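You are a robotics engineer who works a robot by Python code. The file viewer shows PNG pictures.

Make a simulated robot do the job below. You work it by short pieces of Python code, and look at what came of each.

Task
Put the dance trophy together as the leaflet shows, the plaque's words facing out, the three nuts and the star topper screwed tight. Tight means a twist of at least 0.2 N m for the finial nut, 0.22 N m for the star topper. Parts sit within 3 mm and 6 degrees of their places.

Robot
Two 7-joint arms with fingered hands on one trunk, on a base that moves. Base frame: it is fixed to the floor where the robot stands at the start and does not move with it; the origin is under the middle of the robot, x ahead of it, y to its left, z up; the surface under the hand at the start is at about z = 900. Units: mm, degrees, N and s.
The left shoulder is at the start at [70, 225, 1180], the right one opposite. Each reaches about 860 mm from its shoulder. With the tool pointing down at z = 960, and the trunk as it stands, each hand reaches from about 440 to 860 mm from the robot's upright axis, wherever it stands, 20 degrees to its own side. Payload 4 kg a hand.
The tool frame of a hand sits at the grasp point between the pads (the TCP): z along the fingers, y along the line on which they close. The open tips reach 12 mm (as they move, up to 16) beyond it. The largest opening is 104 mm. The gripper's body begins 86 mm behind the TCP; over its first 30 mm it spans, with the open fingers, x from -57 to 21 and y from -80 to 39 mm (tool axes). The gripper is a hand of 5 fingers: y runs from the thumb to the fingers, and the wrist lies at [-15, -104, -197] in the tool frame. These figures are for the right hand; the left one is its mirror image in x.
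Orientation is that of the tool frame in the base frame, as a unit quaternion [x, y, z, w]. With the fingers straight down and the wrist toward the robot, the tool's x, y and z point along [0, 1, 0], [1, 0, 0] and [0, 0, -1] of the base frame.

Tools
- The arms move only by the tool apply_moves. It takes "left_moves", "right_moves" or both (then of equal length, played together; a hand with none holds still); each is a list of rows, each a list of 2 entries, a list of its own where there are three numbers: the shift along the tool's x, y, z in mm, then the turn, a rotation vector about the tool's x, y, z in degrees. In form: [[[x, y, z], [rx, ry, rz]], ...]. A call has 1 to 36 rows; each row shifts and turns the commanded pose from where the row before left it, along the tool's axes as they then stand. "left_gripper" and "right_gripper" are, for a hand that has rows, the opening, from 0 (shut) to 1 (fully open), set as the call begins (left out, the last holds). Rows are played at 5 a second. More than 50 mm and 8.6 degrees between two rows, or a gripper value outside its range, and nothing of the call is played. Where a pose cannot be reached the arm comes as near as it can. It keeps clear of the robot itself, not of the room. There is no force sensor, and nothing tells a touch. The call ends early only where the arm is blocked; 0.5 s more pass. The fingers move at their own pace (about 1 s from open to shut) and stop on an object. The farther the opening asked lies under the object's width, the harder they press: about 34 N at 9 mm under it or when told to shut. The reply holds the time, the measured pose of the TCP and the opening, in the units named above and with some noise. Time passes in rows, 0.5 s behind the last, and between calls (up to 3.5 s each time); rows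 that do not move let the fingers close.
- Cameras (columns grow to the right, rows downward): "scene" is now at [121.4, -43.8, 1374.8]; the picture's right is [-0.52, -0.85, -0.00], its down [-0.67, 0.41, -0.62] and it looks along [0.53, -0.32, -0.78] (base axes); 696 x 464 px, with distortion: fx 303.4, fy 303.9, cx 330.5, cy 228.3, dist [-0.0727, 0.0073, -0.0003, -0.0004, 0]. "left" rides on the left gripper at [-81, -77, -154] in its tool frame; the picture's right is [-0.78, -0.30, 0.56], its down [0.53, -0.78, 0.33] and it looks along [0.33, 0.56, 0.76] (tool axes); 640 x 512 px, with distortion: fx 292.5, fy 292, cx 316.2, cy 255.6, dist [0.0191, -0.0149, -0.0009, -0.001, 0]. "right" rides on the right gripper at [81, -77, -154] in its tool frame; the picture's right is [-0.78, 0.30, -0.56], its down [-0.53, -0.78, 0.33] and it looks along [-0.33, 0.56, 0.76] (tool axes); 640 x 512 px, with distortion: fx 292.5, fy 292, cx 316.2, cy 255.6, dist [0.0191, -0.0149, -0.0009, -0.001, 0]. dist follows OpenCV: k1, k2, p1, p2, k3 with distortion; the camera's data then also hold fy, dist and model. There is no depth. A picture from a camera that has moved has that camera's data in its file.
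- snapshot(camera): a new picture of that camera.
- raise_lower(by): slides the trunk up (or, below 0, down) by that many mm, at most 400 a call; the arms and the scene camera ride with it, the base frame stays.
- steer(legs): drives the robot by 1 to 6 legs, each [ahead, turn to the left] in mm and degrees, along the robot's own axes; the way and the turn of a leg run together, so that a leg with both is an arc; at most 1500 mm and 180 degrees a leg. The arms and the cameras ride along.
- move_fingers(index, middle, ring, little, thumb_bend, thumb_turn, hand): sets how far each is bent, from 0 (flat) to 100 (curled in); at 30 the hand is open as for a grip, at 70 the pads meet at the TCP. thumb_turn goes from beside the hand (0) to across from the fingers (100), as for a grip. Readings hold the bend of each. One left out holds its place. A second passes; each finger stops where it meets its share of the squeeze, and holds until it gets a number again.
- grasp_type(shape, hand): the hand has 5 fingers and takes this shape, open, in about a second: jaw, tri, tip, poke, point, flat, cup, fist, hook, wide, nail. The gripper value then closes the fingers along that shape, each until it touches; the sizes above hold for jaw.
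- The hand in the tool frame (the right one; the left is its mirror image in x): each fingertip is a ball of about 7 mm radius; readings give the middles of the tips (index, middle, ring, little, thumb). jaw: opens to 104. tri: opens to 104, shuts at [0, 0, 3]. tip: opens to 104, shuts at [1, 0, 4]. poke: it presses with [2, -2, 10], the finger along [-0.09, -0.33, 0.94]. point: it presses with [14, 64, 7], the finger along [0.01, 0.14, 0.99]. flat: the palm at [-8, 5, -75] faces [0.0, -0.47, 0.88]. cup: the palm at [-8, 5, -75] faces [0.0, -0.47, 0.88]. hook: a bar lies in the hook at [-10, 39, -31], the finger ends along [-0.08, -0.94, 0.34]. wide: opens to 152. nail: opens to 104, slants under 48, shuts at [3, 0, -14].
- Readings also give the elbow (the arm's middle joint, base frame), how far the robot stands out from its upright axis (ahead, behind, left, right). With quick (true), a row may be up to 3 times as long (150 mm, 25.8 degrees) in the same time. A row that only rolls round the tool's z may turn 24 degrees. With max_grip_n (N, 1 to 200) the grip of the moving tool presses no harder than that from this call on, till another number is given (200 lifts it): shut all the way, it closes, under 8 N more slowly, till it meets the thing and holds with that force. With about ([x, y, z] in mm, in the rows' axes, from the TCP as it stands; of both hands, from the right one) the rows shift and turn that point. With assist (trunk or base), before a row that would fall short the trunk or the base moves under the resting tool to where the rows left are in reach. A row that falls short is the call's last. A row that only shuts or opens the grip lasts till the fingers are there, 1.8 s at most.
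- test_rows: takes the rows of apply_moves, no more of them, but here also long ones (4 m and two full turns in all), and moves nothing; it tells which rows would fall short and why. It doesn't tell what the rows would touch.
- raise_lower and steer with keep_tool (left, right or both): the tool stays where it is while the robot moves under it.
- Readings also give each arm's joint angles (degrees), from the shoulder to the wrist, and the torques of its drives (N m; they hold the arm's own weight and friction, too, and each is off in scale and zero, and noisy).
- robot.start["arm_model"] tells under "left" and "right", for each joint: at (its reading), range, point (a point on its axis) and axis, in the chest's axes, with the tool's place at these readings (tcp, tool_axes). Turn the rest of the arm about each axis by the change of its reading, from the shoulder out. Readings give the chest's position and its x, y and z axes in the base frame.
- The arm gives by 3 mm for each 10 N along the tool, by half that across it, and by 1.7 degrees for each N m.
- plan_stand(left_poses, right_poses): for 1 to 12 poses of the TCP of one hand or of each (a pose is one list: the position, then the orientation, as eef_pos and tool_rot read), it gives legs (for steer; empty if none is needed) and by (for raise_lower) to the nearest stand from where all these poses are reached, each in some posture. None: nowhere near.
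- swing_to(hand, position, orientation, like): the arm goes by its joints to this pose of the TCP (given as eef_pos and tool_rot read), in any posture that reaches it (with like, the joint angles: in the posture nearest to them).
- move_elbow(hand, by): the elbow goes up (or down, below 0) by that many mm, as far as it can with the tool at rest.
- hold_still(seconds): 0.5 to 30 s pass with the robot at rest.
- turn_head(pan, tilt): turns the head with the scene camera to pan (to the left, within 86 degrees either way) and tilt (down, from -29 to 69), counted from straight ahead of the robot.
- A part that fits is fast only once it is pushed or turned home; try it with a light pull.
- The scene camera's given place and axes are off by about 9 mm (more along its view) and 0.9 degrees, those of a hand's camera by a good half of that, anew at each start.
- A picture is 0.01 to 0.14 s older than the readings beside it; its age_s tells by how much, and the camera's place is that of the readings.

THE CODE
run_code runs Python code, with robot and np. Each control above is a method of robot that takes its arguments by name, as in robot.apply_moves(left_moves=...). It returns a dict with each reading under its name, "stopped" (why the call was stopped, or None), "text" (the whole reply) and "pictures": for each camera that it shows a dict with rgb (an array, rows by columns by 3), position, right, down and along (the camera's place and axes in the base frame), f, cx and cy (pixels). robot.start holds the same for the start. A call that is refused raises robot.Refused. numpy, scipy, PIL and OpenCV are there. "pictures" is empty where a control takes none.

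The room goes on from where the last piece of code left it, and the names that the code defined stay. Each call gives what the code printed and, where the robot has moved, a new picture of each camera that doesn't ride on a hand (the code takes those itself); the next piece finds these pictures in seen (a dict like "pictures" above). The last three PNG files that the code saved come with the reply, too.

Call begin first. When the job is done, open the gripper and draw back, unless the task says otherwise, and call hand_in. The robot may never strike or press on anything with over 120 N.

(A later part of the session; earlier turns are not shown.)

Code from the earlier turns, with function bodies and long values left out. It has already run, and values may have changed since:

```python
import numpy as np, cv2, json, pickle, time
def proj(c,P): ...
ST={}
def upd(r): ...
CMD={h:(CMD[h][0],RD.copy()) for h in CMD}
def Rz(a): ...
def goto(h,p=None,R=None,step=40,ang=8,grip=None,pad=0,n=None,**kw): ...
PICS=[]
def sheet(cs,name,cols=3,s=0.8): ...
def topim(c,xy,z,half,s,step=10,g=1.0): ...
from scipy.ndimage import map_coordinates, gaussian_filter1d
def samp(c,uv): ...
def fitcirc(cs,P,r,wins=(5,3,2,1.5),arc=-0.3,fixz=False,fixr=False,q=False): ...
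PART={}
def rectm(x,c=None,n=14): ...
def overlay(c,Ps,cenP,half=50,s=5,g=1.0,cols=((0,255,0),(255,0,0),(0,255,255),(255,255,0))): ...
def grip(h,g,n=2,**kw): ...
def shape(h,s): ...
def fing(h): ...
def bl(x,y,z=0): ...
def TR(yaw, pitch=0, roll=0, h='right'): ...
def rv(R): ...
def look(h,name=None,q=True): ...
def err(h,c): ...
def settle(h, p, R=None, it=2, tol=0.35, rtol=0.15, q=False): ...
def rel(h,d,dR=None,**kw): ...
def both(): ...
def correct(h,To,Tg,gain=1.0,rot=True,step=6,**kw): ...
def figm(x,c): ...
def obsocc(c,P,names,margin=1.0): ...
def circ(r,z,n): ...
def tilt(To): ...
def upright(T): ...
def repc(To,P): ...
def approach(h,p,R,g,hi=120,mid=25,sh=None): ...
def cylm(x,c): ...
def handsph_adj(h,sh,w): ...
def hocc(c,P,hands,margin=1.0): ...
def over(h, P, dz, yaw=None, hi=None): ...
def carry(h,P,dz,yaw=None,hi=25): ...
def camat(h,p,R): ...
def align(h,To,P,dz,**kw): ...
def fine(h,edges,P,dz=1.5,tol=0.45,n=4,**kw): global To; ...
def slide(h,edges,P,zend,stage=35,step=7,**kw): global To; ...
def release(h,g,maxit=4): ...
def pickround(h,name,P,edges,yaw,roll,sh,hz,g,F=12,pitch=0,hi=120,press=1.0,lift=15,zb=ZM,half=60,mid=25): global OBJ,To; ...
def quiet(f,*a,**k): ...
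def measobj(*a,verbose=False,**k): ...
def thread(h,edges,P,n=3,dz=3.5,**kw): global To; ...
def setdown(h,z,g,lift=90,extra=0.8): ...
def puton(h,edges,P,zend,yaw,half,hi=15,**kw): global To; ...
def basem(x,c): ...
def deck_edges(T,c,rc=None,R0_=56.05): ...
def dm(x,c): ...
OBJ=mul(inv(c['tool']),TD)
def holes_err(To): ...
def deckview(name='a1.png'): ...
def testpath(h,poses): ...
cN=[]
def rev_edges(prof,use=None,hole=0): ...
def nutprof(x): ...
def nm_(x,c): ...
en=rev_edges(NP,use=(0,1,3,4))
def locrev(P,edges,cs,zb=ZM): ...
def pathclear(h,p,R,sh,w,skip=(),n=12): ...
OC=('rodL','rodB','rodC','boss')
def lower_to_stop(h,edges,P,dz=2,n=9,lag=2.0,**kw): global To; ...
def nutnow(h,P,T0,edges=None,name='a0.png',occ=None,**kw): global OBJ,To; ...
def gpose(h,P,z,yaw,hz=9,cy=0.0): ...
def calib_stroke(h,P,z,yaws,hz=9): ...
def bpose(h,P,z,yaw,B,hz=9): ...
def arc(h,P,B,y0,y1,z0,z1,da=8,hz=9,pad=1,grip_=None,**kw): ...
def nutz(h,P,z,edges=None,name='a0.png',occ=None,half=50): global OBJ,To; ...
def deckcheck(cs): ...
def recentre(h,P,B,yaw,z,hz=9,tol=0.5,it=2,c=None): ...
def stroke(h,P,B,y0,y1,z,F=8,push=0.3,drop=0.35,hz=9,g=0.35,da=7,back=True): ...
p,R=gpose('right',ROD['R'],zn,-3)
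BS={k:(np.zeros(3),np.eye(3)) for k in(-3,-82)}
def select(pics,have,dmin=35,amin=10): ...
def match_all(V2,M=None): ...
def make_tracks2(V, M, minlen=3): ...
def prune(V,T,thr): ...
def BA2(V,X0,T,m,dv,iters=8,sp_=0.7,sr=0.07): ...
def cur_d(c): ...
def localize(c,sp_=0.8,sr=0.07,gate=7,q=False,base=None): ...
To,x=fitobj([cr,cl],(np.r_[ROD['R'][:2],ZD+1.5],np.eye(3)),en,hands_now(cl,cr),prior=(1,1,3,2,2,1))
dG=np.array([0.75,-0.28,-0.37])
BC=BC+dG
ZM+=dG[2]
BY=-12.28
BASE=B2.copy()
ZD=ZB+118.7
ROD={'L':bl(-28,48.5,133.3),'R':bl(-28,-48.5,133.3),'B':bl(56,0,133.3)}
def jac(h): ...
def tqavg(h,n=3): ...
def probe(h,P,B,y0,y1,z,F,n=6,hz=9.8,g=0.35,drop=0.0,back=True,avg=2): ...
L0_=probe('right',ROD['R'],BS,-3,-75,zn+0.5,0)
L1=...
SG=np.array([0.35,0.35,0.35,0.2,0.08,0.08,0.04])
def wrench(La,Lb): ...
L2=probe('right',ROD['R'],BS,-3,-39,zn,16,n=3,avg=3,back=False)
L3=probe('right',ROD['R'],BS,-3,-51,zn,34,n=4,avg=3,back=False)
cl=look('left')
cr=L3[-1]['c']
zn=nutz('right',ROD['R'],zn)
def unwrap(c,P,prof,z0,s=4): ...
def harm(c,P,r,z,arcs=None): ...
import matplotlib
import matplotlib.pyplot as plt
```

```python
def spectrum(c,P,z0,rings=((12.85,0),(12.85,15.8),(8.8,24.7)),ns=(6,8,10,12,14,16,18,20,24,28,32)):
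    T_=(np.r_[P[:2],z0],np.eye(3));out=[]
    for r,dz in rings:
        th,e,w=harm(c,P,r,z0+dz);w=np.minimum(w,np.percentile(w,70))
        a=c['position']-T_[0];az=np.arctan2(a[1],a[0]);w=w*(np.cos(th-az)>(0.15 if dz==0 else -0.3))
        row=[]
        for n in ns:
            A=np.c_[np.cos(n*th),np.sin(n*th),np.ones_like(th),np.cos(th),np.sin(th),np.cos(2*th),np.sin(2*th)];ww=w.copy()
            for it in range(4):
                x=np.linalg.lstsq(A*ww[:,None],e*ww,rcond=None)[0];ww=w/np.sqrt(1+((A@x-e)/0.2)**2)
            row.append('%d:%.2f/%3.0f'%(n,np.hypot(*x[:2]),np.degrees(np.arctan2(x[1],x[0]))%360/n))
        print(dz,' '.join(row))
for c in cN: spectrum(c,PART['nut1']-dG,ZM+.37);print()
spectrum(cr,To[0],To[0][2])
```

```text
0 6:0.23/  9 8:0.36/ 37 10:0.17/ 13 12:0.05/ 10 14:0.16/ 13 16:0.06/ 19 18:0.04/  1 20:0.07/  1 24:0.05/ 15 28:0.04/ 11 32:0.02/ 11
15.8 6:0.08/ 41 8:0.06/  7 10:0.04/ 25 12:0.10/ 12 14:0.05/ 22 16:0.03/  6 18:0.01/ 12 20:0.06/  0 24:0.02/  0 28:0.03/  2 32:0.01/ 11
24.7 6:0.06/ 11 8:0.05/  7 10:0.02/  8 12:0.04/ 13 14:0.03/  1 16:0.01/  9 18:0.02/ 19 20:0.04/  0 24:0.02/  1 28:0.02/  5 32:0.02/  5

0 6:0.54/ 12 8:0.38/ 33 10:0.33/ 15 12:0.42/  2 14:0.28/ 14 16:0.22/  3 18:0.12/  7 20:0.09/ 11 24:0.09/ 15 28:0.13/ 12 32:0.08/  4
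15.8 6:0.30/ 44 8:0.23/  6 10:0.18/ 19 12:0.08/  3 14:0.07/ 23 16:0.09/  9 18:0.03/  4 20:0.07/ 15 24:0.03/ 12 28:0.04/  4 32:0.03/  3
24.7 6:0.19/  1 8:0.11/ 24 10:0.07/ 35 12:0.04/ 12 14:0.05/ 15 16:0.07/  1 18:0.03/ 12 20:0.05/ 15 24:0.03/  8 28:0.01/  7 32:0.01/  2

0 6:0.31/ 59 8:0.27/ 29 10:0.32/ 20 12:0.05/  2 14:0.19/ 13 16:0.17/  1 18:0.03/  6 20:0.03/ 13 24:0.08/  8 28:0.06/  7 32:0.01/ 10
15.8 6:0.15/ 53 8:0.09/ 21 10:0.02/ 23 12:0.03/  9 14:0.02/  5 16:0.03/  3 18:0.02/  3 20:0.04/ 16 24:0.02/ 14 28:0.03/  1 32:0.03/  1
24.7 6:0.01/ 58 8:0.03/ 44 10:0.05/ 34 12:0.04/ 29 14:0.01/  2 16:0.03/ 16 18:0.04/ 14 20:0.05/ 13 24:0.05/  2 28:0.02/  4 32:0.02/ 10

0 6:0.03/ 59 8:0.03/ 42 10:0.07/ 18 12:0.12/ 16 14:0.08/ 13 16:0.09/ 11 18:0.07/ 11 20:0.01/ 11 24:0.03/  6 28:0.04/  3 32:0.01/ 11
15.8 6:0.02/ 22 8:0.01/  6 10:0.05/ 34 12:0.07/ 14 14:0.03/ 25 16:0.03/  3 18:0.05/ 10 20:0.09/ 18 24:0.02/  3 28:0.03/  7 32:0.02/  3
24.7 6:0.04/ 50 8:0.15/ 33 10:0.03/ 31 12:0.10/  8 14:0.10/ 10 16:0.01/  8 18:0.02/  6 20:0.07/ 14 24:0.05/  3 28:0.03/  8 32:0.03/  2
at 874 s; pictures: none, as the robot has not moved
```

```python
def sweep(h,P,B,y0,y1,z,F,n,hz=9.8,nread=2,cy=None,stopF=9,stopM=None,base=None,quietp=False):
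    recentre(h,P,B,y0,z,hz,tol=0.4,it=3)
    if F: grip(h,0,7,max_grip_n=F)
    f0=np.array(ST[h+'_fingertips']);ys=np.linspace(y0,y1,n+1);out=[]
    if F: print('  F',F,'w',ST[h+'_gripper_width'],f0[[0,1,4]].tolist())
    for i in range(n):
        r=arc(h,P,B,ys[i],ys[i+1],z,z,da=5,hz=hz,pad=0);T_=[ST[h+'_joint torques']]
        for k in range(nread-1): upd(robot.hold_still(seconds=0.5));T_.append(ST[h+'_joint torques'])
        d=dict(y=ys[i+1],T=np.array(T_),J=jac(h)[0],f=np.array(ST[h+'_fingertips'])-f0,q=ST[h+'_joint angles']);out.append(d)
        if base is not None:
            W=np.array([wr(d['J'],t-base(d['y'])) for t in d['T']]);d['W']=W
            print('  yaw %.0f'%d['y'],'Mz',-W[:,5],'F',W[:,:3].mean(0),'w',ST[h+'_gripper_width'],'dx',d['f'][[0,1,4],0],'dy',d['f'][[0,1,4],1])
            if np.linalg.norm(W[:,:2].mean(0))>stopF or (stopM and -W[:,5].mean()>stopM):break
        if r['stopped']: raise RuntimeError
    return out
def wr(J,dt):
    A=np.vstack([J/SG[:,None],np.diag([1/15,1/15,1/15,1/0.1,1/0.1,1/2.])]);return np.linalg.lstsq(A,np.r_[dt/SG,np.zeros(6)],rcond=None)[0]
def mkbase(S):
    y=np.array([d['y'] for d in S]);T_=np.array([d['T'].mean(0) for d in S]);co=np.polyfit(y,T_,2)
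    print('baseline rms',(T_-np.array([np.polyval(co,v) for v in y])).std(0),'read sd',np.mean([d['T'].std(0,ddof=1) for d in S],0));return lambda v:np.polyval(co,v)
def backto(h,P,B,y1,y0,z,hz=9.8,g=0.35):
    quiet(release,h,g);arc(h,P,B,y1,y0,z+0.8,z+0.8,hz=hz,pad=2)
Sb=sweep('right',ROD['R'],BS,-3,-63,zn+0.3,0,12,nread=3);bs=mkbase(Sb)
backto('right',ROD['R'],BS,-63,-3,zn)
S1=sweep('right',ROD['R'],BS,-3,-63,zn,16,12,nread=3,base=bs)
```

```text
baseline rms [0.17 0.17 0.09 0.1  0.02 0.02 0.01] read sd [0.29 0.27 0.19 0.15 0.04 0.05 0.04]
  F 16 w 15.2 [[9.4, 14.7, 3.7], [-9.1, 14.6, 3.9], [0.2, -16.5, 3.0]]
  yaw -8 Mz [0.09 0.04 0.03] F [-0.14 -0.82  0.01] w 14.9 dx [ 0.2  0.  -1.6] dy [-0.3  0.   0.2]
  yaw -13 Mz [ 0.01 -0.01  0.16] F [-2.4  -1.78 -0.06] w 15.5 dx [ 0.2  0.1 -1.7] dy [-0.3  0.3  0. ]
  yaw -18 Mz [0.13 0.19 0.12] F [-0.31 -0.46 -0.29] w 15.5 dx [ 0.2  0.3 -0.9] dy [-0.3  0.  -0.2]
  yaw -23 Mz [0.19 0.23 0.17] F [-2.28 -1.49 -0.32] w 15.1 dx [ 0.6  0.3 -0.9] dy [-0.2  0.  -0.2]
  yaw -28 Mz [0.3  0.17 0.22] F [-2.94 -0.75 -0.61] w 15.5 dx [-0.7  0.3 -0.9] dy [ 1.4  0.  -0.2]
  yaw -33 Mz [0.15 0.15 0.18] F [ 0.84  3.26 -0.44] w 15.4 dx [-0.7 -0.5 -0.6] dy [ 0.9 -2.2  0. ]
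  yaw -38 Mz [0.23 0.09 0.18] F [ 0.57  2.63 -0.27] w 15.1 dx [-0.7 -0.5 -0.6] dy [ 0.9 -2.2 -1.4]
  yaw -43 Mz [0.3  0.18 0.17] F [1.93 2.72 0.99] w 15.8 dx [-2.8 -0.5 -1.8] dy [ 0.5 -1.8  0.1]
  yaw -48 Mz [0.33 0.31 0.21] F [1.01 3.24 1.17] w 15.9 dx [-2.8 -0.5 -1.8] dy [ 0.5 -1.8  0.1]
  yaw -53 Mz [0.36 0.3  0.26] F [ 3.48  3.46 -0.22] w 15.7 dx [-2.8 -0.5 -1.2] dy [ 0.5 -1.8 -0.8]
  yaw -58 Mz [0.35 0.29 0.25] F [3.11 3.42 0.37] w 15.7 dx [-2.8 -0.5 -1.2] dy [ 0.5 -1.8 -0.8]
  yaw -63 Mz [0.3  0.24 0.17] F [2.87 1.51 0.44] w 15.7 dx [-2.8 -0.5 -1.2] dy [ 0.5 -1.8 -0.8]
at 919 s; pictures: scene
```

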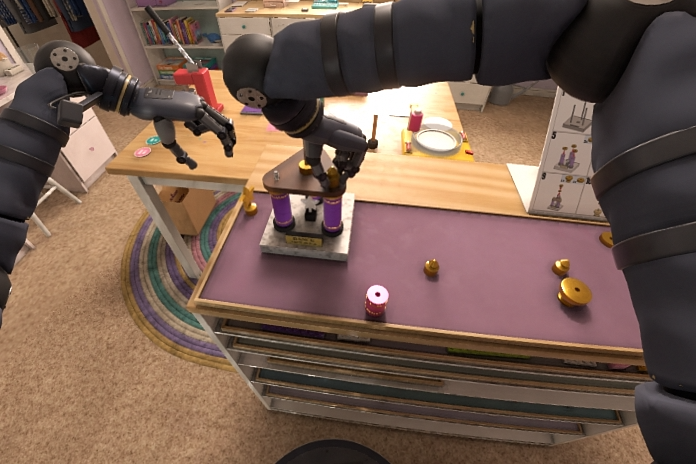

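```python
backto('right',ROD['R'],BS,-63,-3,zn)
S2=sweep('right',ROD['R'],BS,-3,-63,zn,17,12,nread=2,base=bs,stopM=0.42)
ylast=S2[-1]['y'];backto('right',ROD['R'],BS,ylast,-3,zn)
zn=nutz('right',ROD['R'],zn);repc(To,np.r_[ROD['R'][:2],ZD])
```

```text
F 17 w 17.6 [[10.6, 14.9, 4.7], [-8.4, 15.1, 2.5], [0.1, -17.1, 3.1]]
  yaw -8 Mz [0.16 0.02] F [-1.43 -1.8   2.59] w 17.3 dx [ 0.   0.6 -1. ] dy [0.  0.2 0.1]
  yaw -13 Mz [0.17 0.07] F [-1.53 -1.44  2.87] w 17.1 dx [-0.4 -0.5 -1.1] dy [ 0.4 -0.1  0. ]
  yaw -18 Mz [0.13 0.2 ] F [-1.6   0.16  1.77] w 16.6 dx [-1.8 -0.5 -2.4] dy [ 0.4 -0.1  0.4]
  yaw -23 Mz [0.24 0.25] F [1.18 1.07 2.1 ] w 16.3 dx [-1.8 -0.5 -1.2] dy [ 0.4 -0.1 -0.3]
  yaw -28 Mz [0.26 0.2 ] F [-1.8  -2.47  2.04] w 16.8 dx [-2.4 -1.3  6.6] dy [-0.2  0.5  0.9]
  yaw -33 Mz [0.17 0.11] F [-2.61 -4.14  1.87] w 16.8 dx [-2.1 -1.2  2.5] dy [-2.3  1.1  0.9]
  yaw -38 Mz [0.06 0.06] F [-5.08 -6.04  2.11] w 17.2 dx [-0.5 -1.2  1.1] dy [-2.9  1.1  0.6]
  yaw -43 Mz [0.04 0.03] F [-5.18 -6.75  2.53] w 16.7 dx [-0.5  1.4 -1.4] dy [-2.9  1.7  0. ]
  yaw -48 Mz [0.09 0.06] F [-6.12 -6.21  2.56] w 17.0 dx [-0.5  0.1 -2. ] dy [-2.9  1.7  0. ]
  yaw -53 Mz [0.14 0.11] F [-5.65 -6.02  2.16] w 17.1 dx [-1.6  0.1 -1.2] dy [-2.2  1.7  0.2]
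  yaw -58 Mz [0.06 0.15] F [-7.75 -6.55  1.68] w 14.8 dx [-2.  -0.5  4. ] dy [-4.8  1.3  1.8]
  off [ 0.49 -0.34 -0.06] tilt [-0.07  0.21]
at 945 s; pictures: scene, a0.png
```

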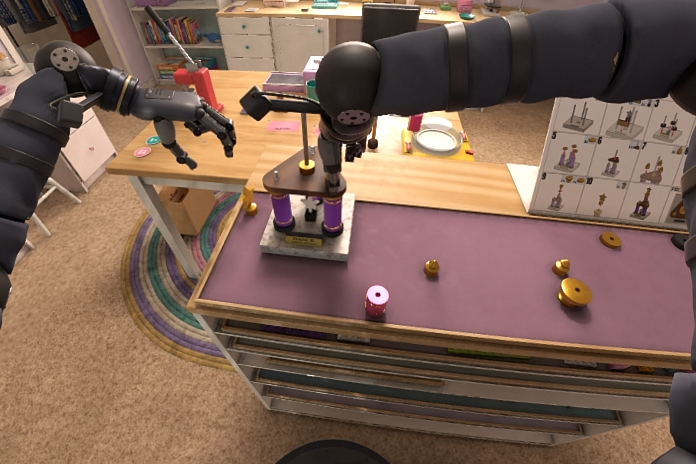

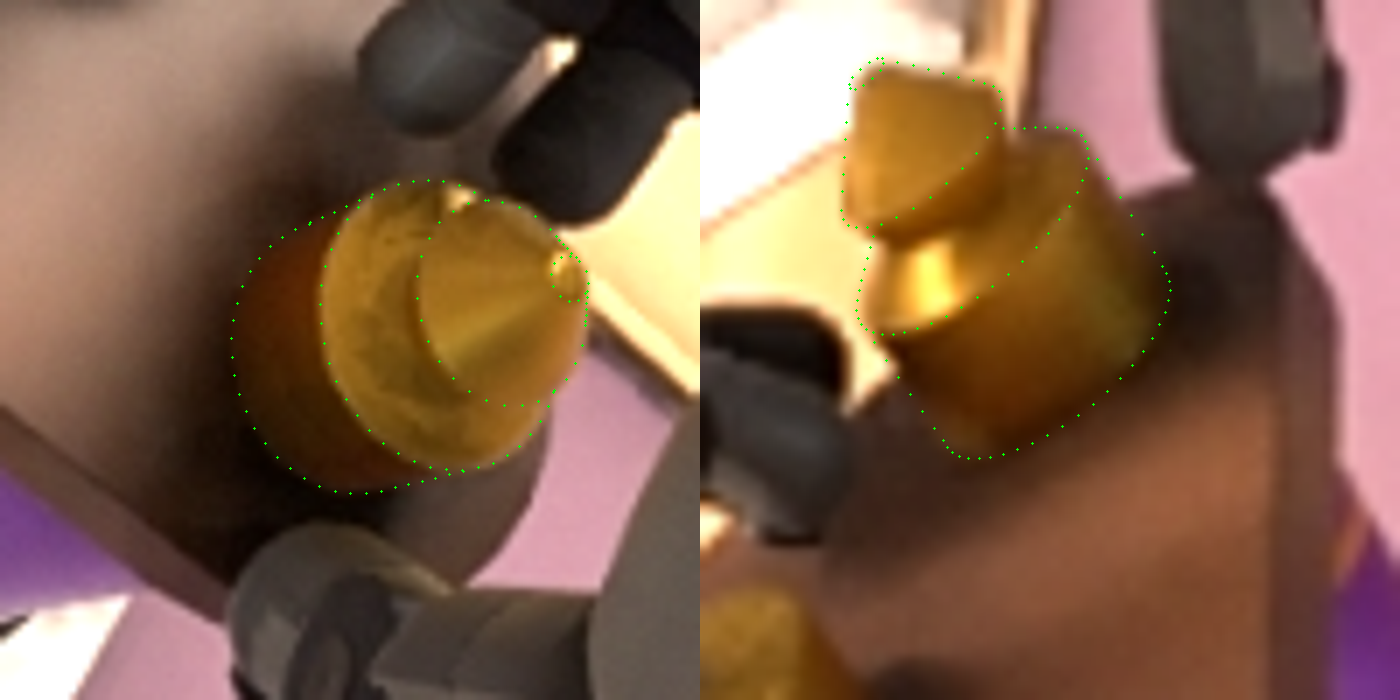

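```python
for y0 in(-13,-23):
    arc('right',ROD['R'],BS,-3,y0,zn+0.8,zn+0.8,hz=9.8,pad=1)
    S2=sweep('right',ROD['R'],BS,y0,y0-40,zn,20,8,nread=2,base=bs,stopM=0.42,stopF=7)
    backto('right',ROD['R'],BS,S2[-1]['y'],-3,zn)
zn=nutz('right',ROD['R'],zn);repc(To,np.r_[ROD['R'][:2],ZD])
```

```text
F 20 w 18.1 [[8.6, 14.9, 2.9], [-9.3, 13.8, 4.1], [0.7, -17.9, 1.2]]
  yaw -18 Mz [0.07 0.07] F [-1.53  0.27 -0.56] w 16.5 dx [ 0.6  0.5 -1.9] dy [0.1 0.7 1.2]
  yaw -23 Mz [0.34 0.07] F [-0.08 -0.22  2.56] w 16.3 dx [ 0.6 -0.8 -1.5] dy [0.1 0.2 0.8]
  yaw -28 Mz [0.16 0.15] F [0.07 0.37 0.25] w 15.9 dx [-0.1  0.3  0.6] dy [-0.6  0.9  0.8]
  yaw -33 Mz [0.25 0.13] F [-2.25  0.54 -0.54] w 15.9 dx [-0.1  0.3  0.1] dy [-0.6  0.9  1.3]
  yaw -38 Mz [0.19 0.17] F [-2.02  0.55 -1.05] w 15.7 dx [ 0.3  2.5 -0.4] dy [-0.3  0.5  0.6]
  yaw -43 Mz [0.12 0.2 ] F [-0.45 -0.46 -0.62] w 16.1 dx [ 0.3 -2.  -1.4] dy [-0.3 -1.7  0.8]
  yaw -48 Mz [0.24 0.2 ] F [-2.58  0.15 -0.86] w 16.0 dx [ 1.4 -2.  -1.4] dy [-0.3 -1.7  0.8]
  yaw -53 Mz [0.34 0.25] F [-2.32 -1.21 -1.34] w 16.0 dx [ 1.4 -2.  -1.4] dy [-0.3 -1.7  0.8]
  F 20 w 16.6 [[8.2, 15.2, 3.8], [-9.0, 13.8, 4.2], [0.1, -16.8, 1.8]]
  yaw -28 Mz [0.2  0.09] F [-1.2  -2.31 -0.74] w 16.6 dx [ 1.7  0.  -1.4] dy [-2.2  0.  -1. ]
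  yaw -33 Mz [0.17 0.07] F [-1.57 -2.84 -0.21] w 16.4 dx [ 1.3  0.1 -0.4] dy [-2.5  0.7 -1.7]
  yaw -38 Mz [0.15 0.14] F [-2.9  -2.17  0.09] w 16.3 dx [ 1.8  0.1 -0.8] dy [-2.6  0.7  0. ]
  yaw -43 Mz [0.14 0.16] F [-2.37 -2.65 -0.66] w 16.0 dx [ 1.8 -1.2 -0.8] dy [-2.6  0.5  0. ]
  yaw -48 Mz [0.14 0.18] F [-2.73 -3.52 -0.  ] w 15.9 dx [ 1.8 -1.2 -0.3] dy [-2.6  0.5  0.8]
  yaw -53 Mz [0.26 0.26] F [-3.23 -5.   -0.11] w 16.0 dx [ 1.8 -1.2  0.2] dy [-2.6  0.5  0.1]
  yaw -58 Mz [0.39 0.29] F [-2.86 -3.85  1.17] w 16.0 dx [ 0.8 -1.2 -1.5] dy [-2.3  0.5 -0.2]
  yaw -63 Mz [0.35 0.23] F [-3.44 -3.98  1.54] w 16.1 dx [ 1.5 -1.2 -1.5] dy [-3.8  0.5 -0.2]
  off [ 0.39 -0.21 -0.05] tilt [-0.18  0.33]
at 981 s; pictures: scene, a0.png
```

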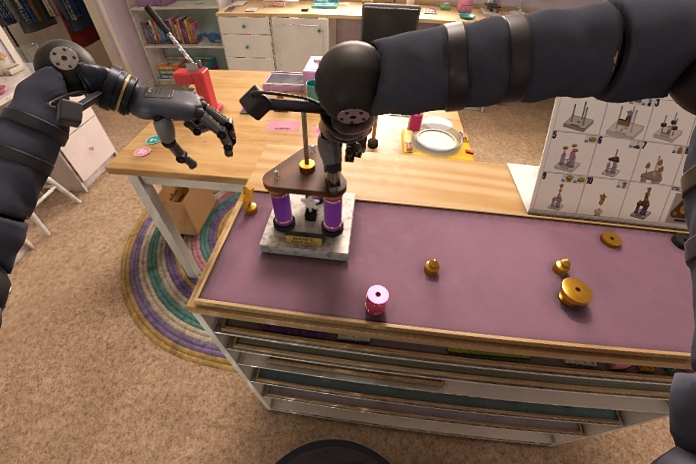

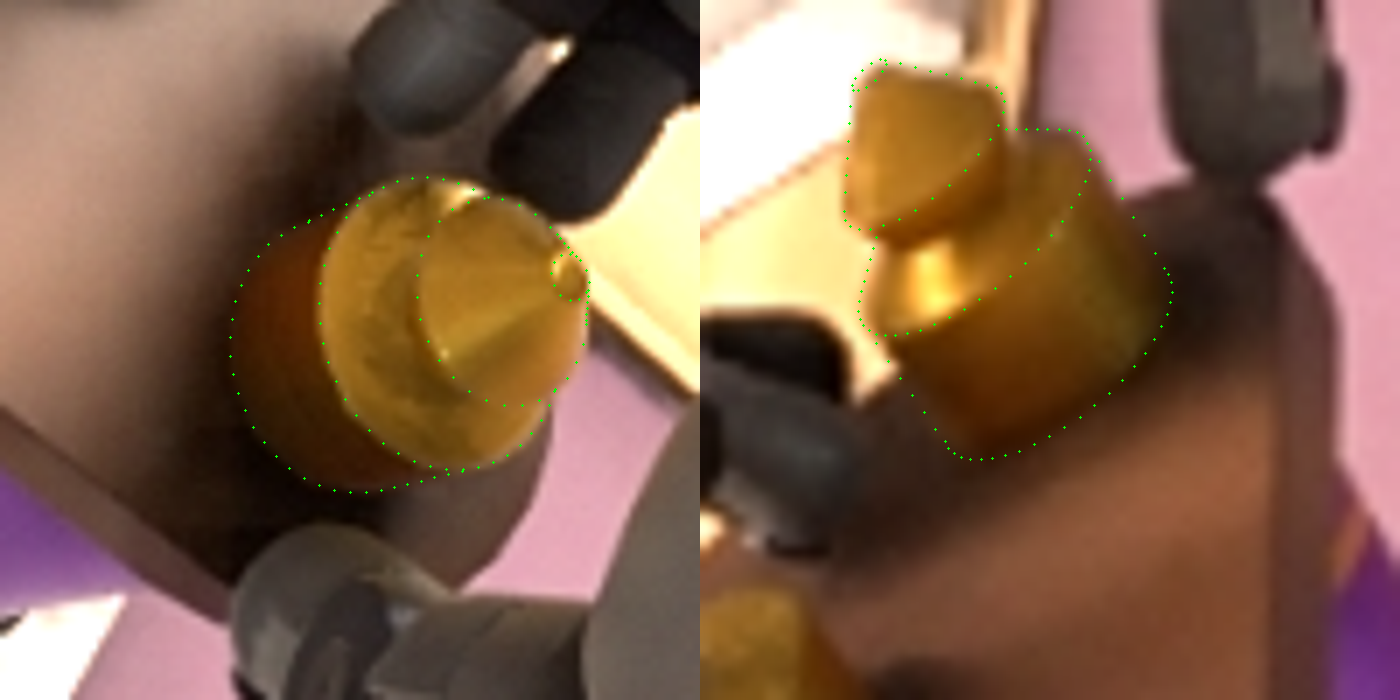

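```python
rel('right',[0,0,50],step=10);goto('right',[550,-150,1130],TR(25,10),pad=2)
upd(robot.move_elbow(hand='right',by=-80))
cl,cr=both();c3=None
goto('right',[520,-200,1060],TR(40,15),pad=2);c3=look('right',q=False)
def basem(x,c):
    P,Tn=rectm(x,c,n=30);return P,Tn,~obsocc(c,P,('cL','cR','cB','dL','dR','dB','plq','figstar','deck'),2)
TDK=deckcheck([cl,cr,c3])
sheet([overlay(c,[basem(BASE,c)[0][basem(BASE,c)[2]]],BC,125,2) for c in(cl,cr,c3)],'a1.png',3,1)
pickround('right','nut2',PART['nut2'],en,30,0,'tri',10,0.38,F=7,hi=70,press=0.9,half=50,mid=40)
```

```text
loc right inl 128 / 191 d [-0.27  2.51 -0.73  0.08  0.01 -0.01] sd [0.16 0.11 0.39]
  views 3 n 677 med px 0.21 sd [0.06 0.06 0.05 0.05 0.05 0.07]
obj err [ 0.72  0.26 -0.06] rot [ 0.24 -0.15 -0.19]
  views 3 n 221 med px 0.2 base [0.2  0.1  0.   0.25 0.   0.  ]
clear [(85.4, 'rimN', 'thumb', 0), (103.1, 'pink', 'index', 0), (114.5, 'base', 'index', 0)]
  settle [-1.07  1.87 10.77] [ 0.16  0.09 -1.04]
  last [-1.35  3.51  2.4 ]
  at [ 0.43 -1.41 -2.47]
  at [-0.3  -0.06 -2.29]
tri w 18.3 [62.0, 65.0, 100.0, 100.0, 63.0, 100.0] [[9.4, 17.8, 4.2], [-9.0, 14.2, 3.4], [-25.0, -5.7, -64.0], [-36.1, -6.2, -68.6], [-0.1, -16.8, 3.6]]
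tri w 18.2 [62.0, 65.0, 100.0, 100.0, 63.0, 100.0] [[9.4, 17.8, 4.2], [-9.0, 14.2, 3.4], [-24.7, -5.6, -66.5], [-36.9, -5.9, -69.5], [-0.1, -16.8, 3.6]]
  off [-0.6   2.69 13.93] tilt [-0.87  0.52]
[ 2.19  0.82 12.09]
at 996 s; pictures: scene, a1.png, a0.png
```

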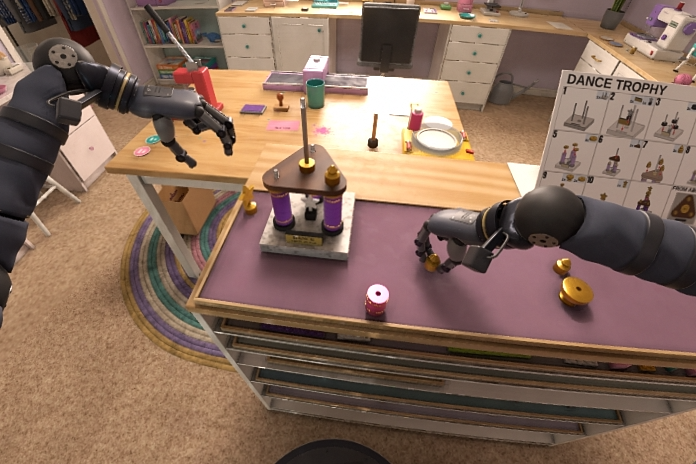

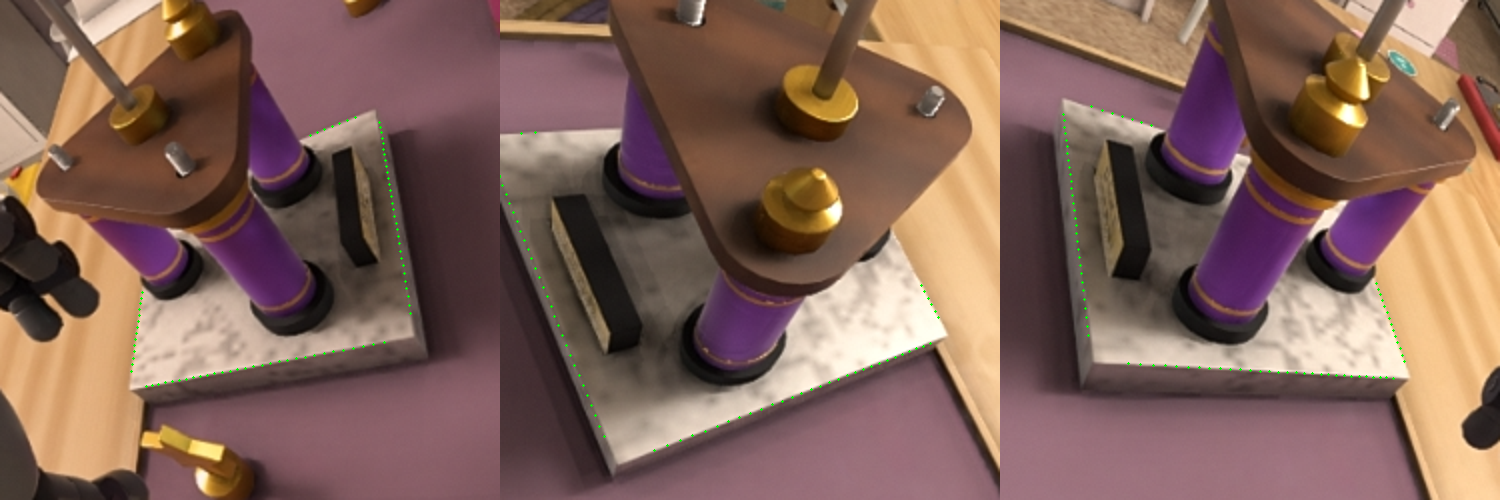

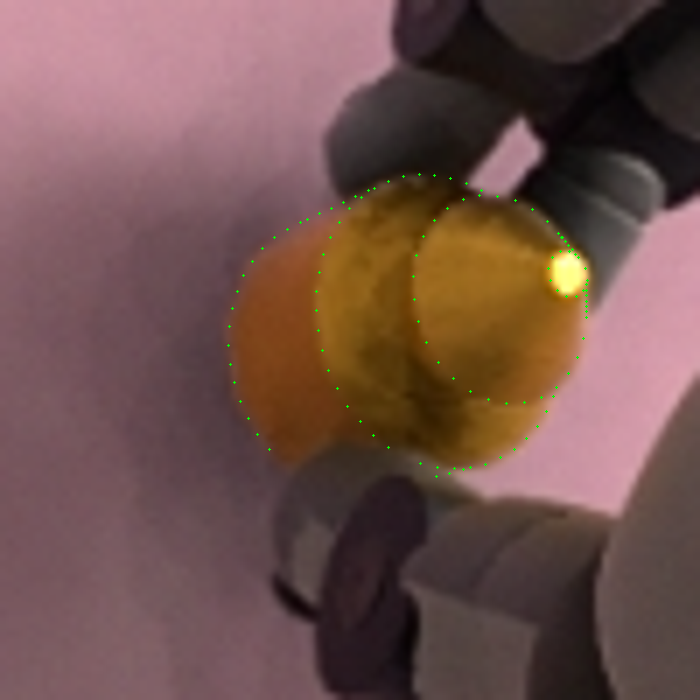

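```python
def resync(h,c=None):
    c=c or look(h);e=err(h,c);CMD[h]=(c['tool'][0].copy(),c['tool'][1].copy());print('resync',h,e)
_settle=settle
def settle(h,p,R=None,it=2,tol=0.35,rtol=0.15,q=False):
    for i in range(it+1):
        c=look(h);pm,Rm=c['tool'];e=np.array(p)-pm;dR=np.eye(3) if R is None else R@Rm.T
        if not q:print('  settle',e,rv(dR))
        if np.linalg.norm(e)>15: raise RuntimeError('far off')
        if (np.abs(e).max()<tol and np.linalg.norm(rv(dR))<rtol) or i==it:break
        goto(h,CMD[h][0]+e*0.9,dR@CMD[h][1],pad=1,step=6)
    return c
def approach(h,p,R,g,hi=120,mid=25,sh=None):
    resync(h)
    pc=CMD[h][0];z=max(pc[2],p[2]+hi)
    if sh and ST[h+'_shape']!=sh: shape(h,sh)
    if pc[2]<z-1: goto(h,[pc[0],pc[1],z],step=30)
    goto(h,[p[0],p[1],z],R,grip=g)
    goto(h,p+[0,0,mid],step=25,pad=1);settle(h,p+[0,0,mid],R,it=1,tol=0.5,rtol=0.4)
    rel(h,[0,0,-mid+3],step=8,pad=1);c=look(h);e=p-c['tool'][0];print('  last',e)
    rel(h,e,pad=1);c=look(h);print('  at',c['tool'][0]-p);return c
resync('right');resync('left')
cs=[cl,cr,c3]
for k in 'BL': print(k,fitcirc([c for c in PICS[-40:] if c['cam']!='scene' and np.linalg.norm(c['position']-ROD[k])<330][-8:],ROD[k],3.0,wins=(1.5,1,1),arc=-0.2,fixr=True)[0]-ROD[k])
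BC=BC+[0.2,0.1,0];BY+=0.2;RB=Rz(BY);BASE[:2]+=[.2,.1];BASE[3]+=.2
ROD={'L':bl(-28,48.5,133.3),'R':bl(-28,-48.5,133.3),'B':bl(56,0,133.3)}
p,R=over('right',ROD['B'],14,75)
goto('right',[470,-220,p[2]+15],step=25)
w1=np.array([630,-140,p[2]+15]);print(pathclear('right',w1,R,'tri',22));goto('right',w1,R,step=25,ang=6,pad=1);resync('right')
print(pathclear('right',p+[0,0,10],R,'tri',22))
goto('right',p+[0,0,10],R,step=20);goto('right',p,step=10,pad=2)
OC=('rodL','rodC','boss','nR')
To=measobj('right',en,half=50,wins=(4,3,2,1.5,1.2),more=[ROD['B']+circ(3,0,12)[0]],verbose=True,occ=OC);repc(To,ROD['B']);fing('right');print(OBJ[0],ST['right_joint angles'])
```

```text
resync right (array([ 1.02, -4.24, -9.61]), array([-0.15, -0.14,  1.  ]))
resync left (array([-0.01, -1.38,  0.4 ]), array([ 0.16, -0.11,  0.14]))
  n views 8 med 0.19 B [ 1.07  0.23 -0.04]
Traceback (most recent call last):
  File "code105", line 24, in <module>
    for k in 'BL': print(k,fitcirc([c for c in PICS[-40:] if c['cam']!='scene' and np.linalg.norm(c['position']-ROD[k])<330][-8:],ROD[k],3.0,wins=(1.5,1,1),arc=-0.2,fixr=True)[0]-ROD[k])
                           ~~~~~~~^^^^^^^^^^^^^^^^^^^^^^^^^^^^^^^^^^^^^^^^^^^^^^^^^^^^^^^^^^^^^^^^^^^^^^^^^^^^^^^^^^^^^^^^^^^^^^^^^^^^^^^^^^^^^^^^^^^^^^^^^^^^^^^^^^^^^^^^^^^^^
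  File "code13", line 42, in fitcirc
    s=least_squares(res,np.r_[P,r],loss='cauchy',f_scale=max(0.3,w/5));P=s.x[:3];r=s.x[3]
  File "code13", line 41, in res
    return np.concatenate([np.linalg.norm((c['position']+d*((z-c['position'][2])/d[:,2:]))[:,:2]-x[:2],axis=1)-rr for c,d in E])
           ~~~~~~~~~~~~~~^^^^^^^^^^^^^^^^^^^^^^^^^^^^^^^^^^^^^^^^^^^^^^^^^^^^^^^^^^^^^^^^^^^^^^^^^^^^^^^^^^^^^^^^^^^^^^^^^^^^^^^
ValueError: need at least one array to concatenate
at 996 s; pictures: none, as the robot has not moved
```

```python
p,R=over('right',ROD['B'],14,75)
goto('right',[470,-220,p[2]+15],step=25)
w1=np.array([640,-100,p[2]+15]);print(pathclear('right',w1,R,'tri',22));goto('right',w1,R,step=25,ang=6,pad=2);c3=look('right');resync('right',c3)
w2=np.array([655,-55,p[2]+15]);goto('right',w2,Rz(-25)@R,step=20,ang=6,pad=2);c4=look('right');cl=look('left')
for k in 'BLR':
    try: print(k,fitcirc([c3,c4,cl],ROD[k],3.0,wins=(1.5,1,1),arc=-0.2,fixr=True,fixz=True)[0]-ROD[k])
    except Exception as e: print(k,e)
sheet([topim(c,ROD[k],ROD[k][2],12,12,5) for k in 'BL' for c in(c3,c4,cl)],'a1.png',3,1);print(ROD)
```

```text
(47.0, 'deck', 'index', 0)
resync right (array([-0.11, -1.98,  0.45]), array([ 0.06,  0.2 , -0.3 ]))
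  n views 3 med 0.26 B [-0.24  0.27  0.  ]
  n views 3 med 0.2 L [-0.14 -0.28  0.  ]
  n views 3 med 0.27 R [1.16 1.25 0.  ]
{'L': array([ 561.91,   53.2 , 1066.93]), 'R': array([ 541.28,  -41.59, 1066.93]), 'B': array([ 633.67,  -12.06, 1066.93])}
at 1002 s; pictures: scene, a1.png
```

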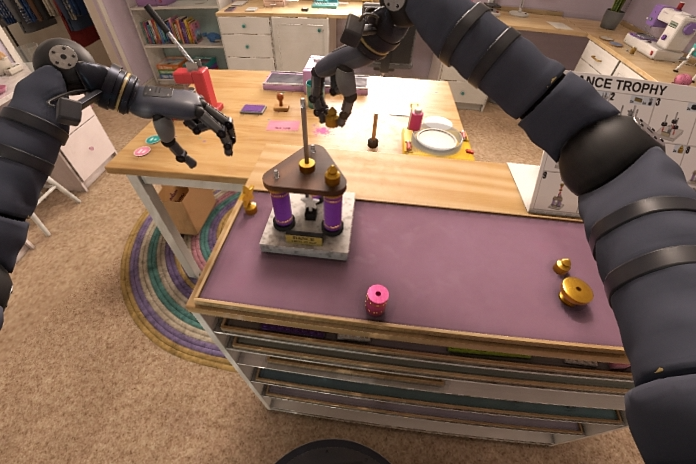

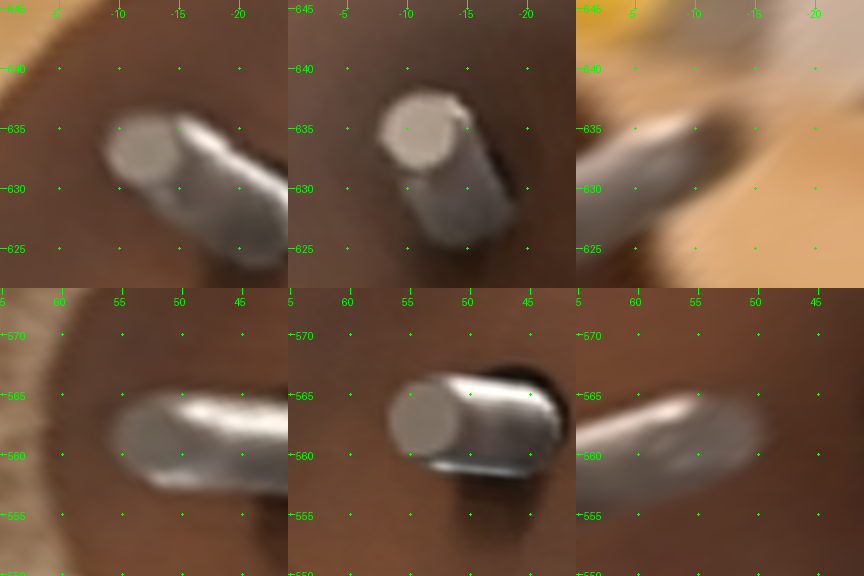

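```python
OC=('rodL','rodC','boss','nR')
p,R=over('right',ROD['B'],20,70);print(pathclear('right',p,R,'tri',22))
goto('right',p,R,step=12,ang=5,pad=2)
To=measobj('right',en,half=55,wins=(4,3,2,1.5,1.2),more=[ROD['B']+circ(3,0,12)[0]],verbose=True,occ=OC);repc(To,ROD['B']);fing('right');print(OBJ[0],ST['right_joint angles'])
localize(cr);localize(cl)
sheet([topim(c,ROD['B'],ROD['B'][2],12,14,5) for c in(cr,cl)],'a1.png',2,1)
```

```text
(23.4, 'rodB', 'index', 0)
  views 2 n 168 med px 0.26 sd [0.16 0.15 0.12 0.47 0.43 4.  ]
  in-hand change [-0.35 -0.4   0.5  -0.51 -0.14 -0.02]
  off [ 1.03  1.24 19.19] tilt [-0.15  0.42]
tri w 17.9 [62.0, 65.0, 100.0, 100.0, 63.0, 100.0] [[9.4, 17.8, 4.2], [-9.0, 14.2, 3.4], [-24.7, -5.6, -66.5], [-36.9, -5.9, -69.5], [-0.1, -16.8, 3.6]]
[ 2.39  0.32 11.59] [89.8, 15.7, -65.8, 60.9, 94.4, -78.2, -25.9]
loc right inl 202 / 281 d [-1.91  1.28 -0.27  0.01 -0.08  0.06] sd [0.27 0.23 0.27]
loc left inl 88 / 112 d [ 0.7  -1.11  0.52 -0.05 -0.03 -0.07] sd [0.16 0.17 0.32]
at 1003 s; pictures: scene, a0.png, a1.png
```

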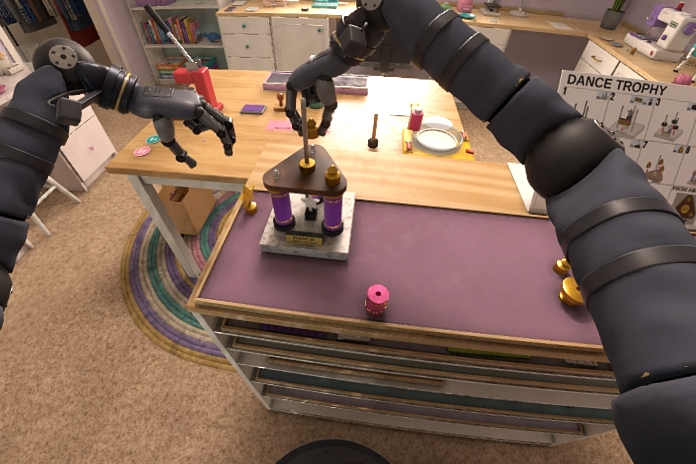

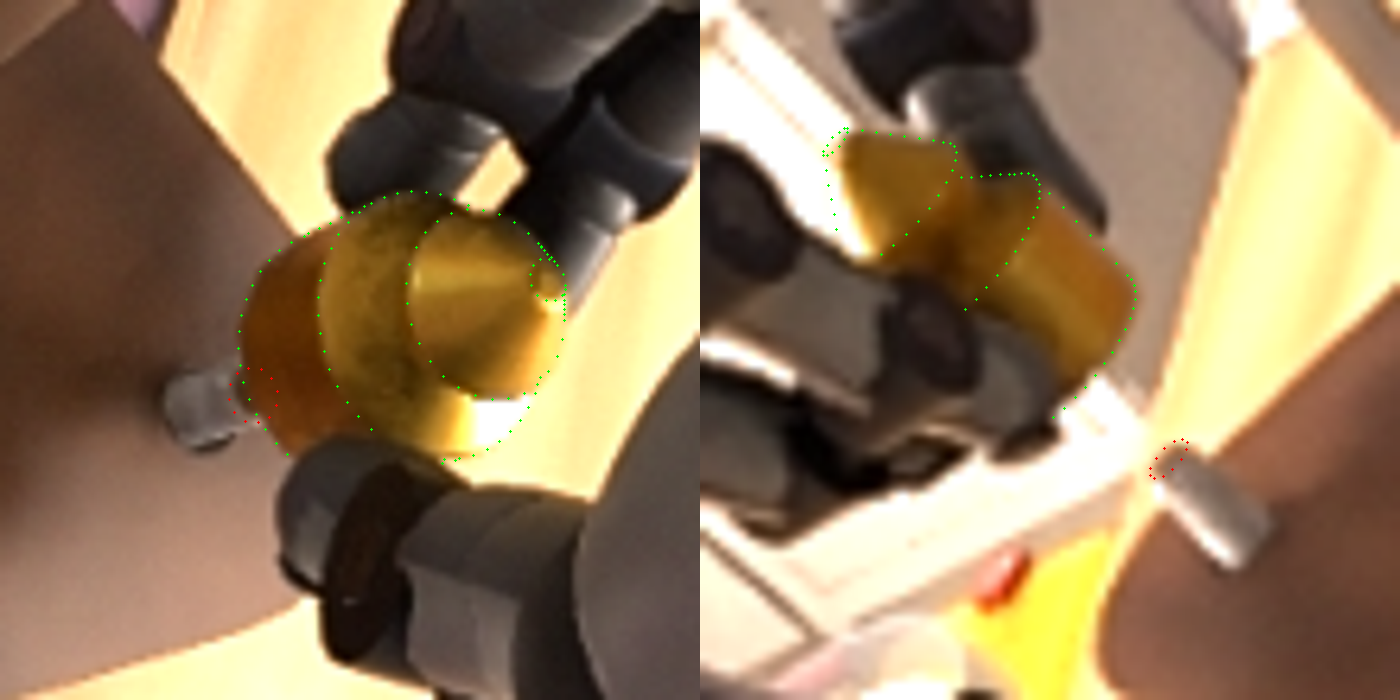

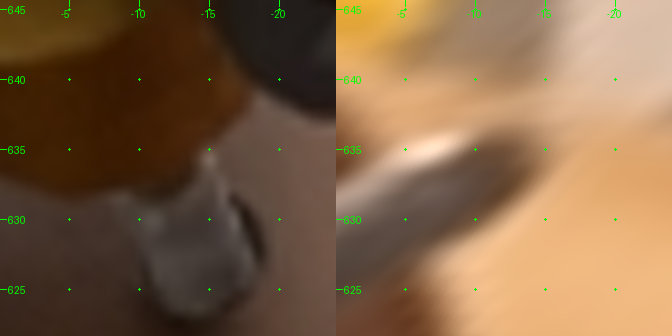

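```python
def seatnut(h,P,edges,depth=7.5,**kw):
    global To
    correct(h,To,(P+[0,0,4],upright(To)));To=measobj(h,edges,**kw);repc(To,P)
    if not (np.linalg.norm((To[0]-P)[:2])<0.45 or fine(h,edges,P,dz=2.5,**kw)): print('NOT ALIGNED');return False
    e0=err(h,cl if h=='left' else cr)[0]
    for i in range(7):
        off=(To[0]-P)[:2];rel(h,[-.4*off[0],-.4*off[1],-min(3,max(1.5,To[0][2]-P[2]+depth+1))],step=1.2,pad=0)
        To=measobj(h,edges,**kw);repc(To,P);e=err(h,cl if h=='left' else cr)[0]-e0;print('    ',e,ST[h+'_gripper_width'])
        if To[0][2]-P[2]<-depth:return True
        if np.abs(tilt(To)).max()>4 or e[2]>2.8:print('CHECK');return False
ok=seatnut('right',ROD['B'],en,half=50,occ=OC)
if ok:
    release('right',0.35);zn=nutz('right',ROD['B'],ROD['B'][2]-9.7,name='a1.png');repc(To,np.r_[ROD['B'][:2],ZD])
```

```text
off [-0.24  1.35  5.42] tilt [0.75 0.21]
  off [ 0.12 -0.8   3.02] tilt [-0.42 -0.89]
  off [0.88 0.3  3.02] tilt [-0.31  0.5 ]
  off [-0.52  0.04  2.24] tilt [-0.53  0.04]
  off [-0.64 -0.2   2.27] tilt [-0.39 -0.05]
NOT ALIGNED
at 1007 s; pictures: scene, a0.png
```

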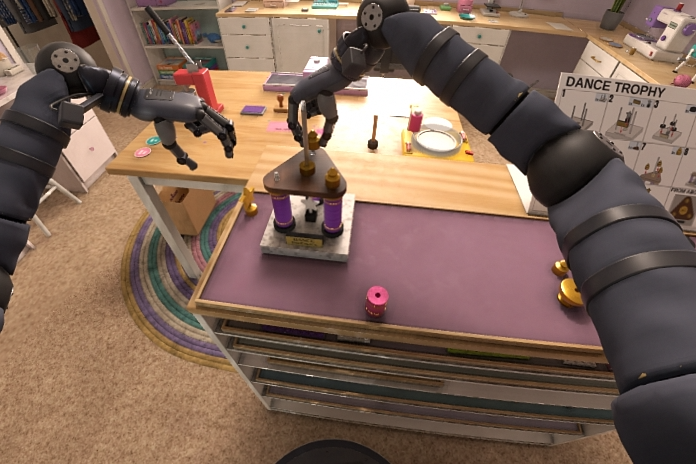

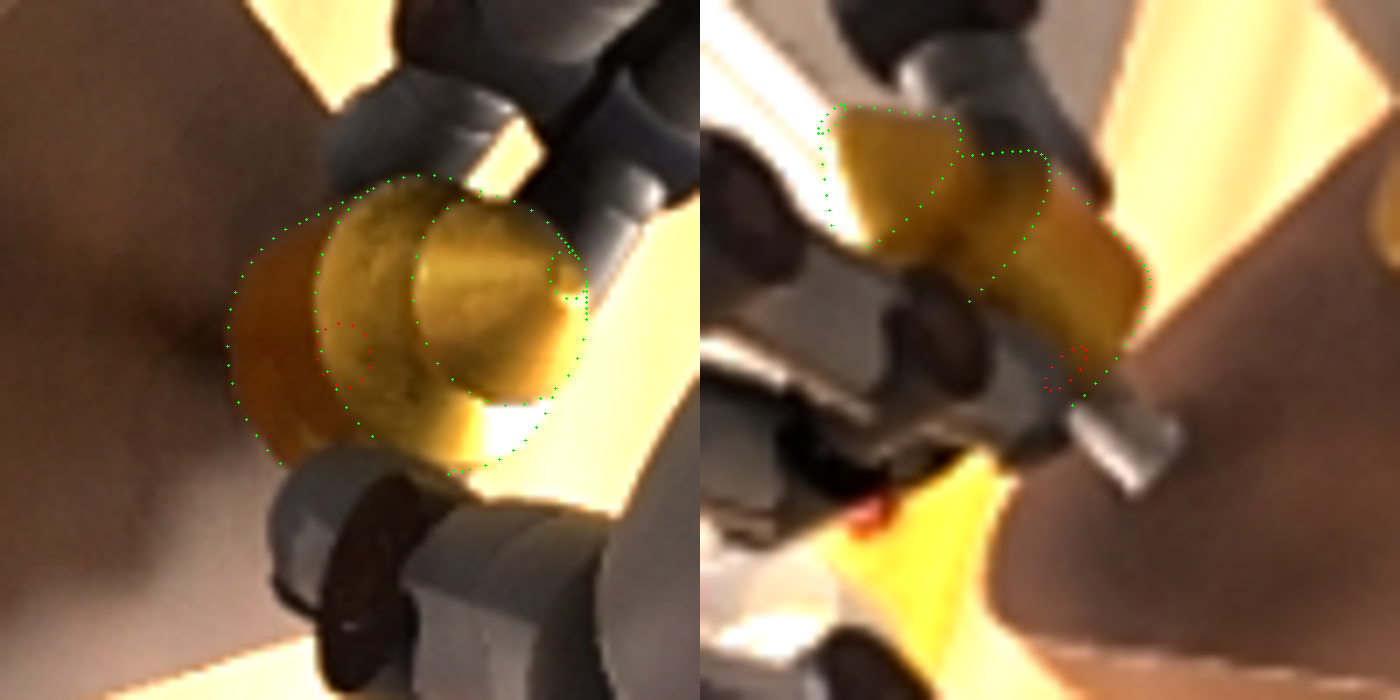

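```python
def lowernut(h,P,edges,depth=7.5,**kw):
    global To
    e0=err(h,cl if h=='left' else cr)[0]
    for i in range(7):
        off=(To[0]-P)[:2];rel(h,[-.5*off[0],-.5*off[1],-min(3,max(1.5,To[0][2]-P[2]+depth+1))],step=1.2,pad=0)
        To=measobj(h,edges,**kw);repc(To,P);e=err(h,cl if h=='left' else cr)[0]-e0;print('    ',e,ST[h+'_gripper_width'])
        if To[0][2]-P[2]<-depth:return True
        if np.abs(tilt(To)).max()>4 or e[2]>2.8:print('CHECK');return False
def seatnut(h,P,edges,depth=7.5,**kw):
    global To
    correct(h,To,(P+[0,0,4],upright(To)));To=measobj(h,edges,**kw);repc(To,P)
    if not (np.linalg.norm((To[0]-P)[:2])<0.5 or fine(h,edges,P,dz=2.5,tol=0.6,**kw)): print('NOT ALIGNED');return False
    return lowernut(h,P,edges,depth,**kw)
ok=lowernut('right',ROD['B'],en,half=50,occ=OC)
if ok:
    release('right',0.35);zn=nutz('right',ROD['B'],ROD['B'][2]-9.7,name='a1.png');repc(To,np.r_[ROD['B'][:2],ZD])
```

```text
off [0.   0.44 0.01] tilt [-0.36 -0.12]
     [0.42 0.59 0.53] 17.5
  off [-0.33  0.04 -3.3 ] tilt [-1.13 -0.59]
     [-0.34  0.03  0.34] 17.1
  off [ 0.06  0.22 -6.55] tilt [-0.33 -0.46]
     [0.11 0.29 0.09] 17.3
  off [ 0.4   0.58 -8.91] tilt [-1.02 -0.61]
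     [-0.23  0.36  0.01] 17.2
tri w 35.4 [56.0, 56.0, 95.0, 96.0, 56.0, 100.0] [[9.4, 25.0, 4.6], [-8.8, 24.6, 4.2], [-25.6, -7.2, -55.5], [-35.4, -7.1, -61.9], [-0.4, -25.9, 2.3]]
  off [0.39 1.51 6.  ] tilt [-0.47 -0.74]
at 1012 s; pictures: scene, a0.png, a1.png
```

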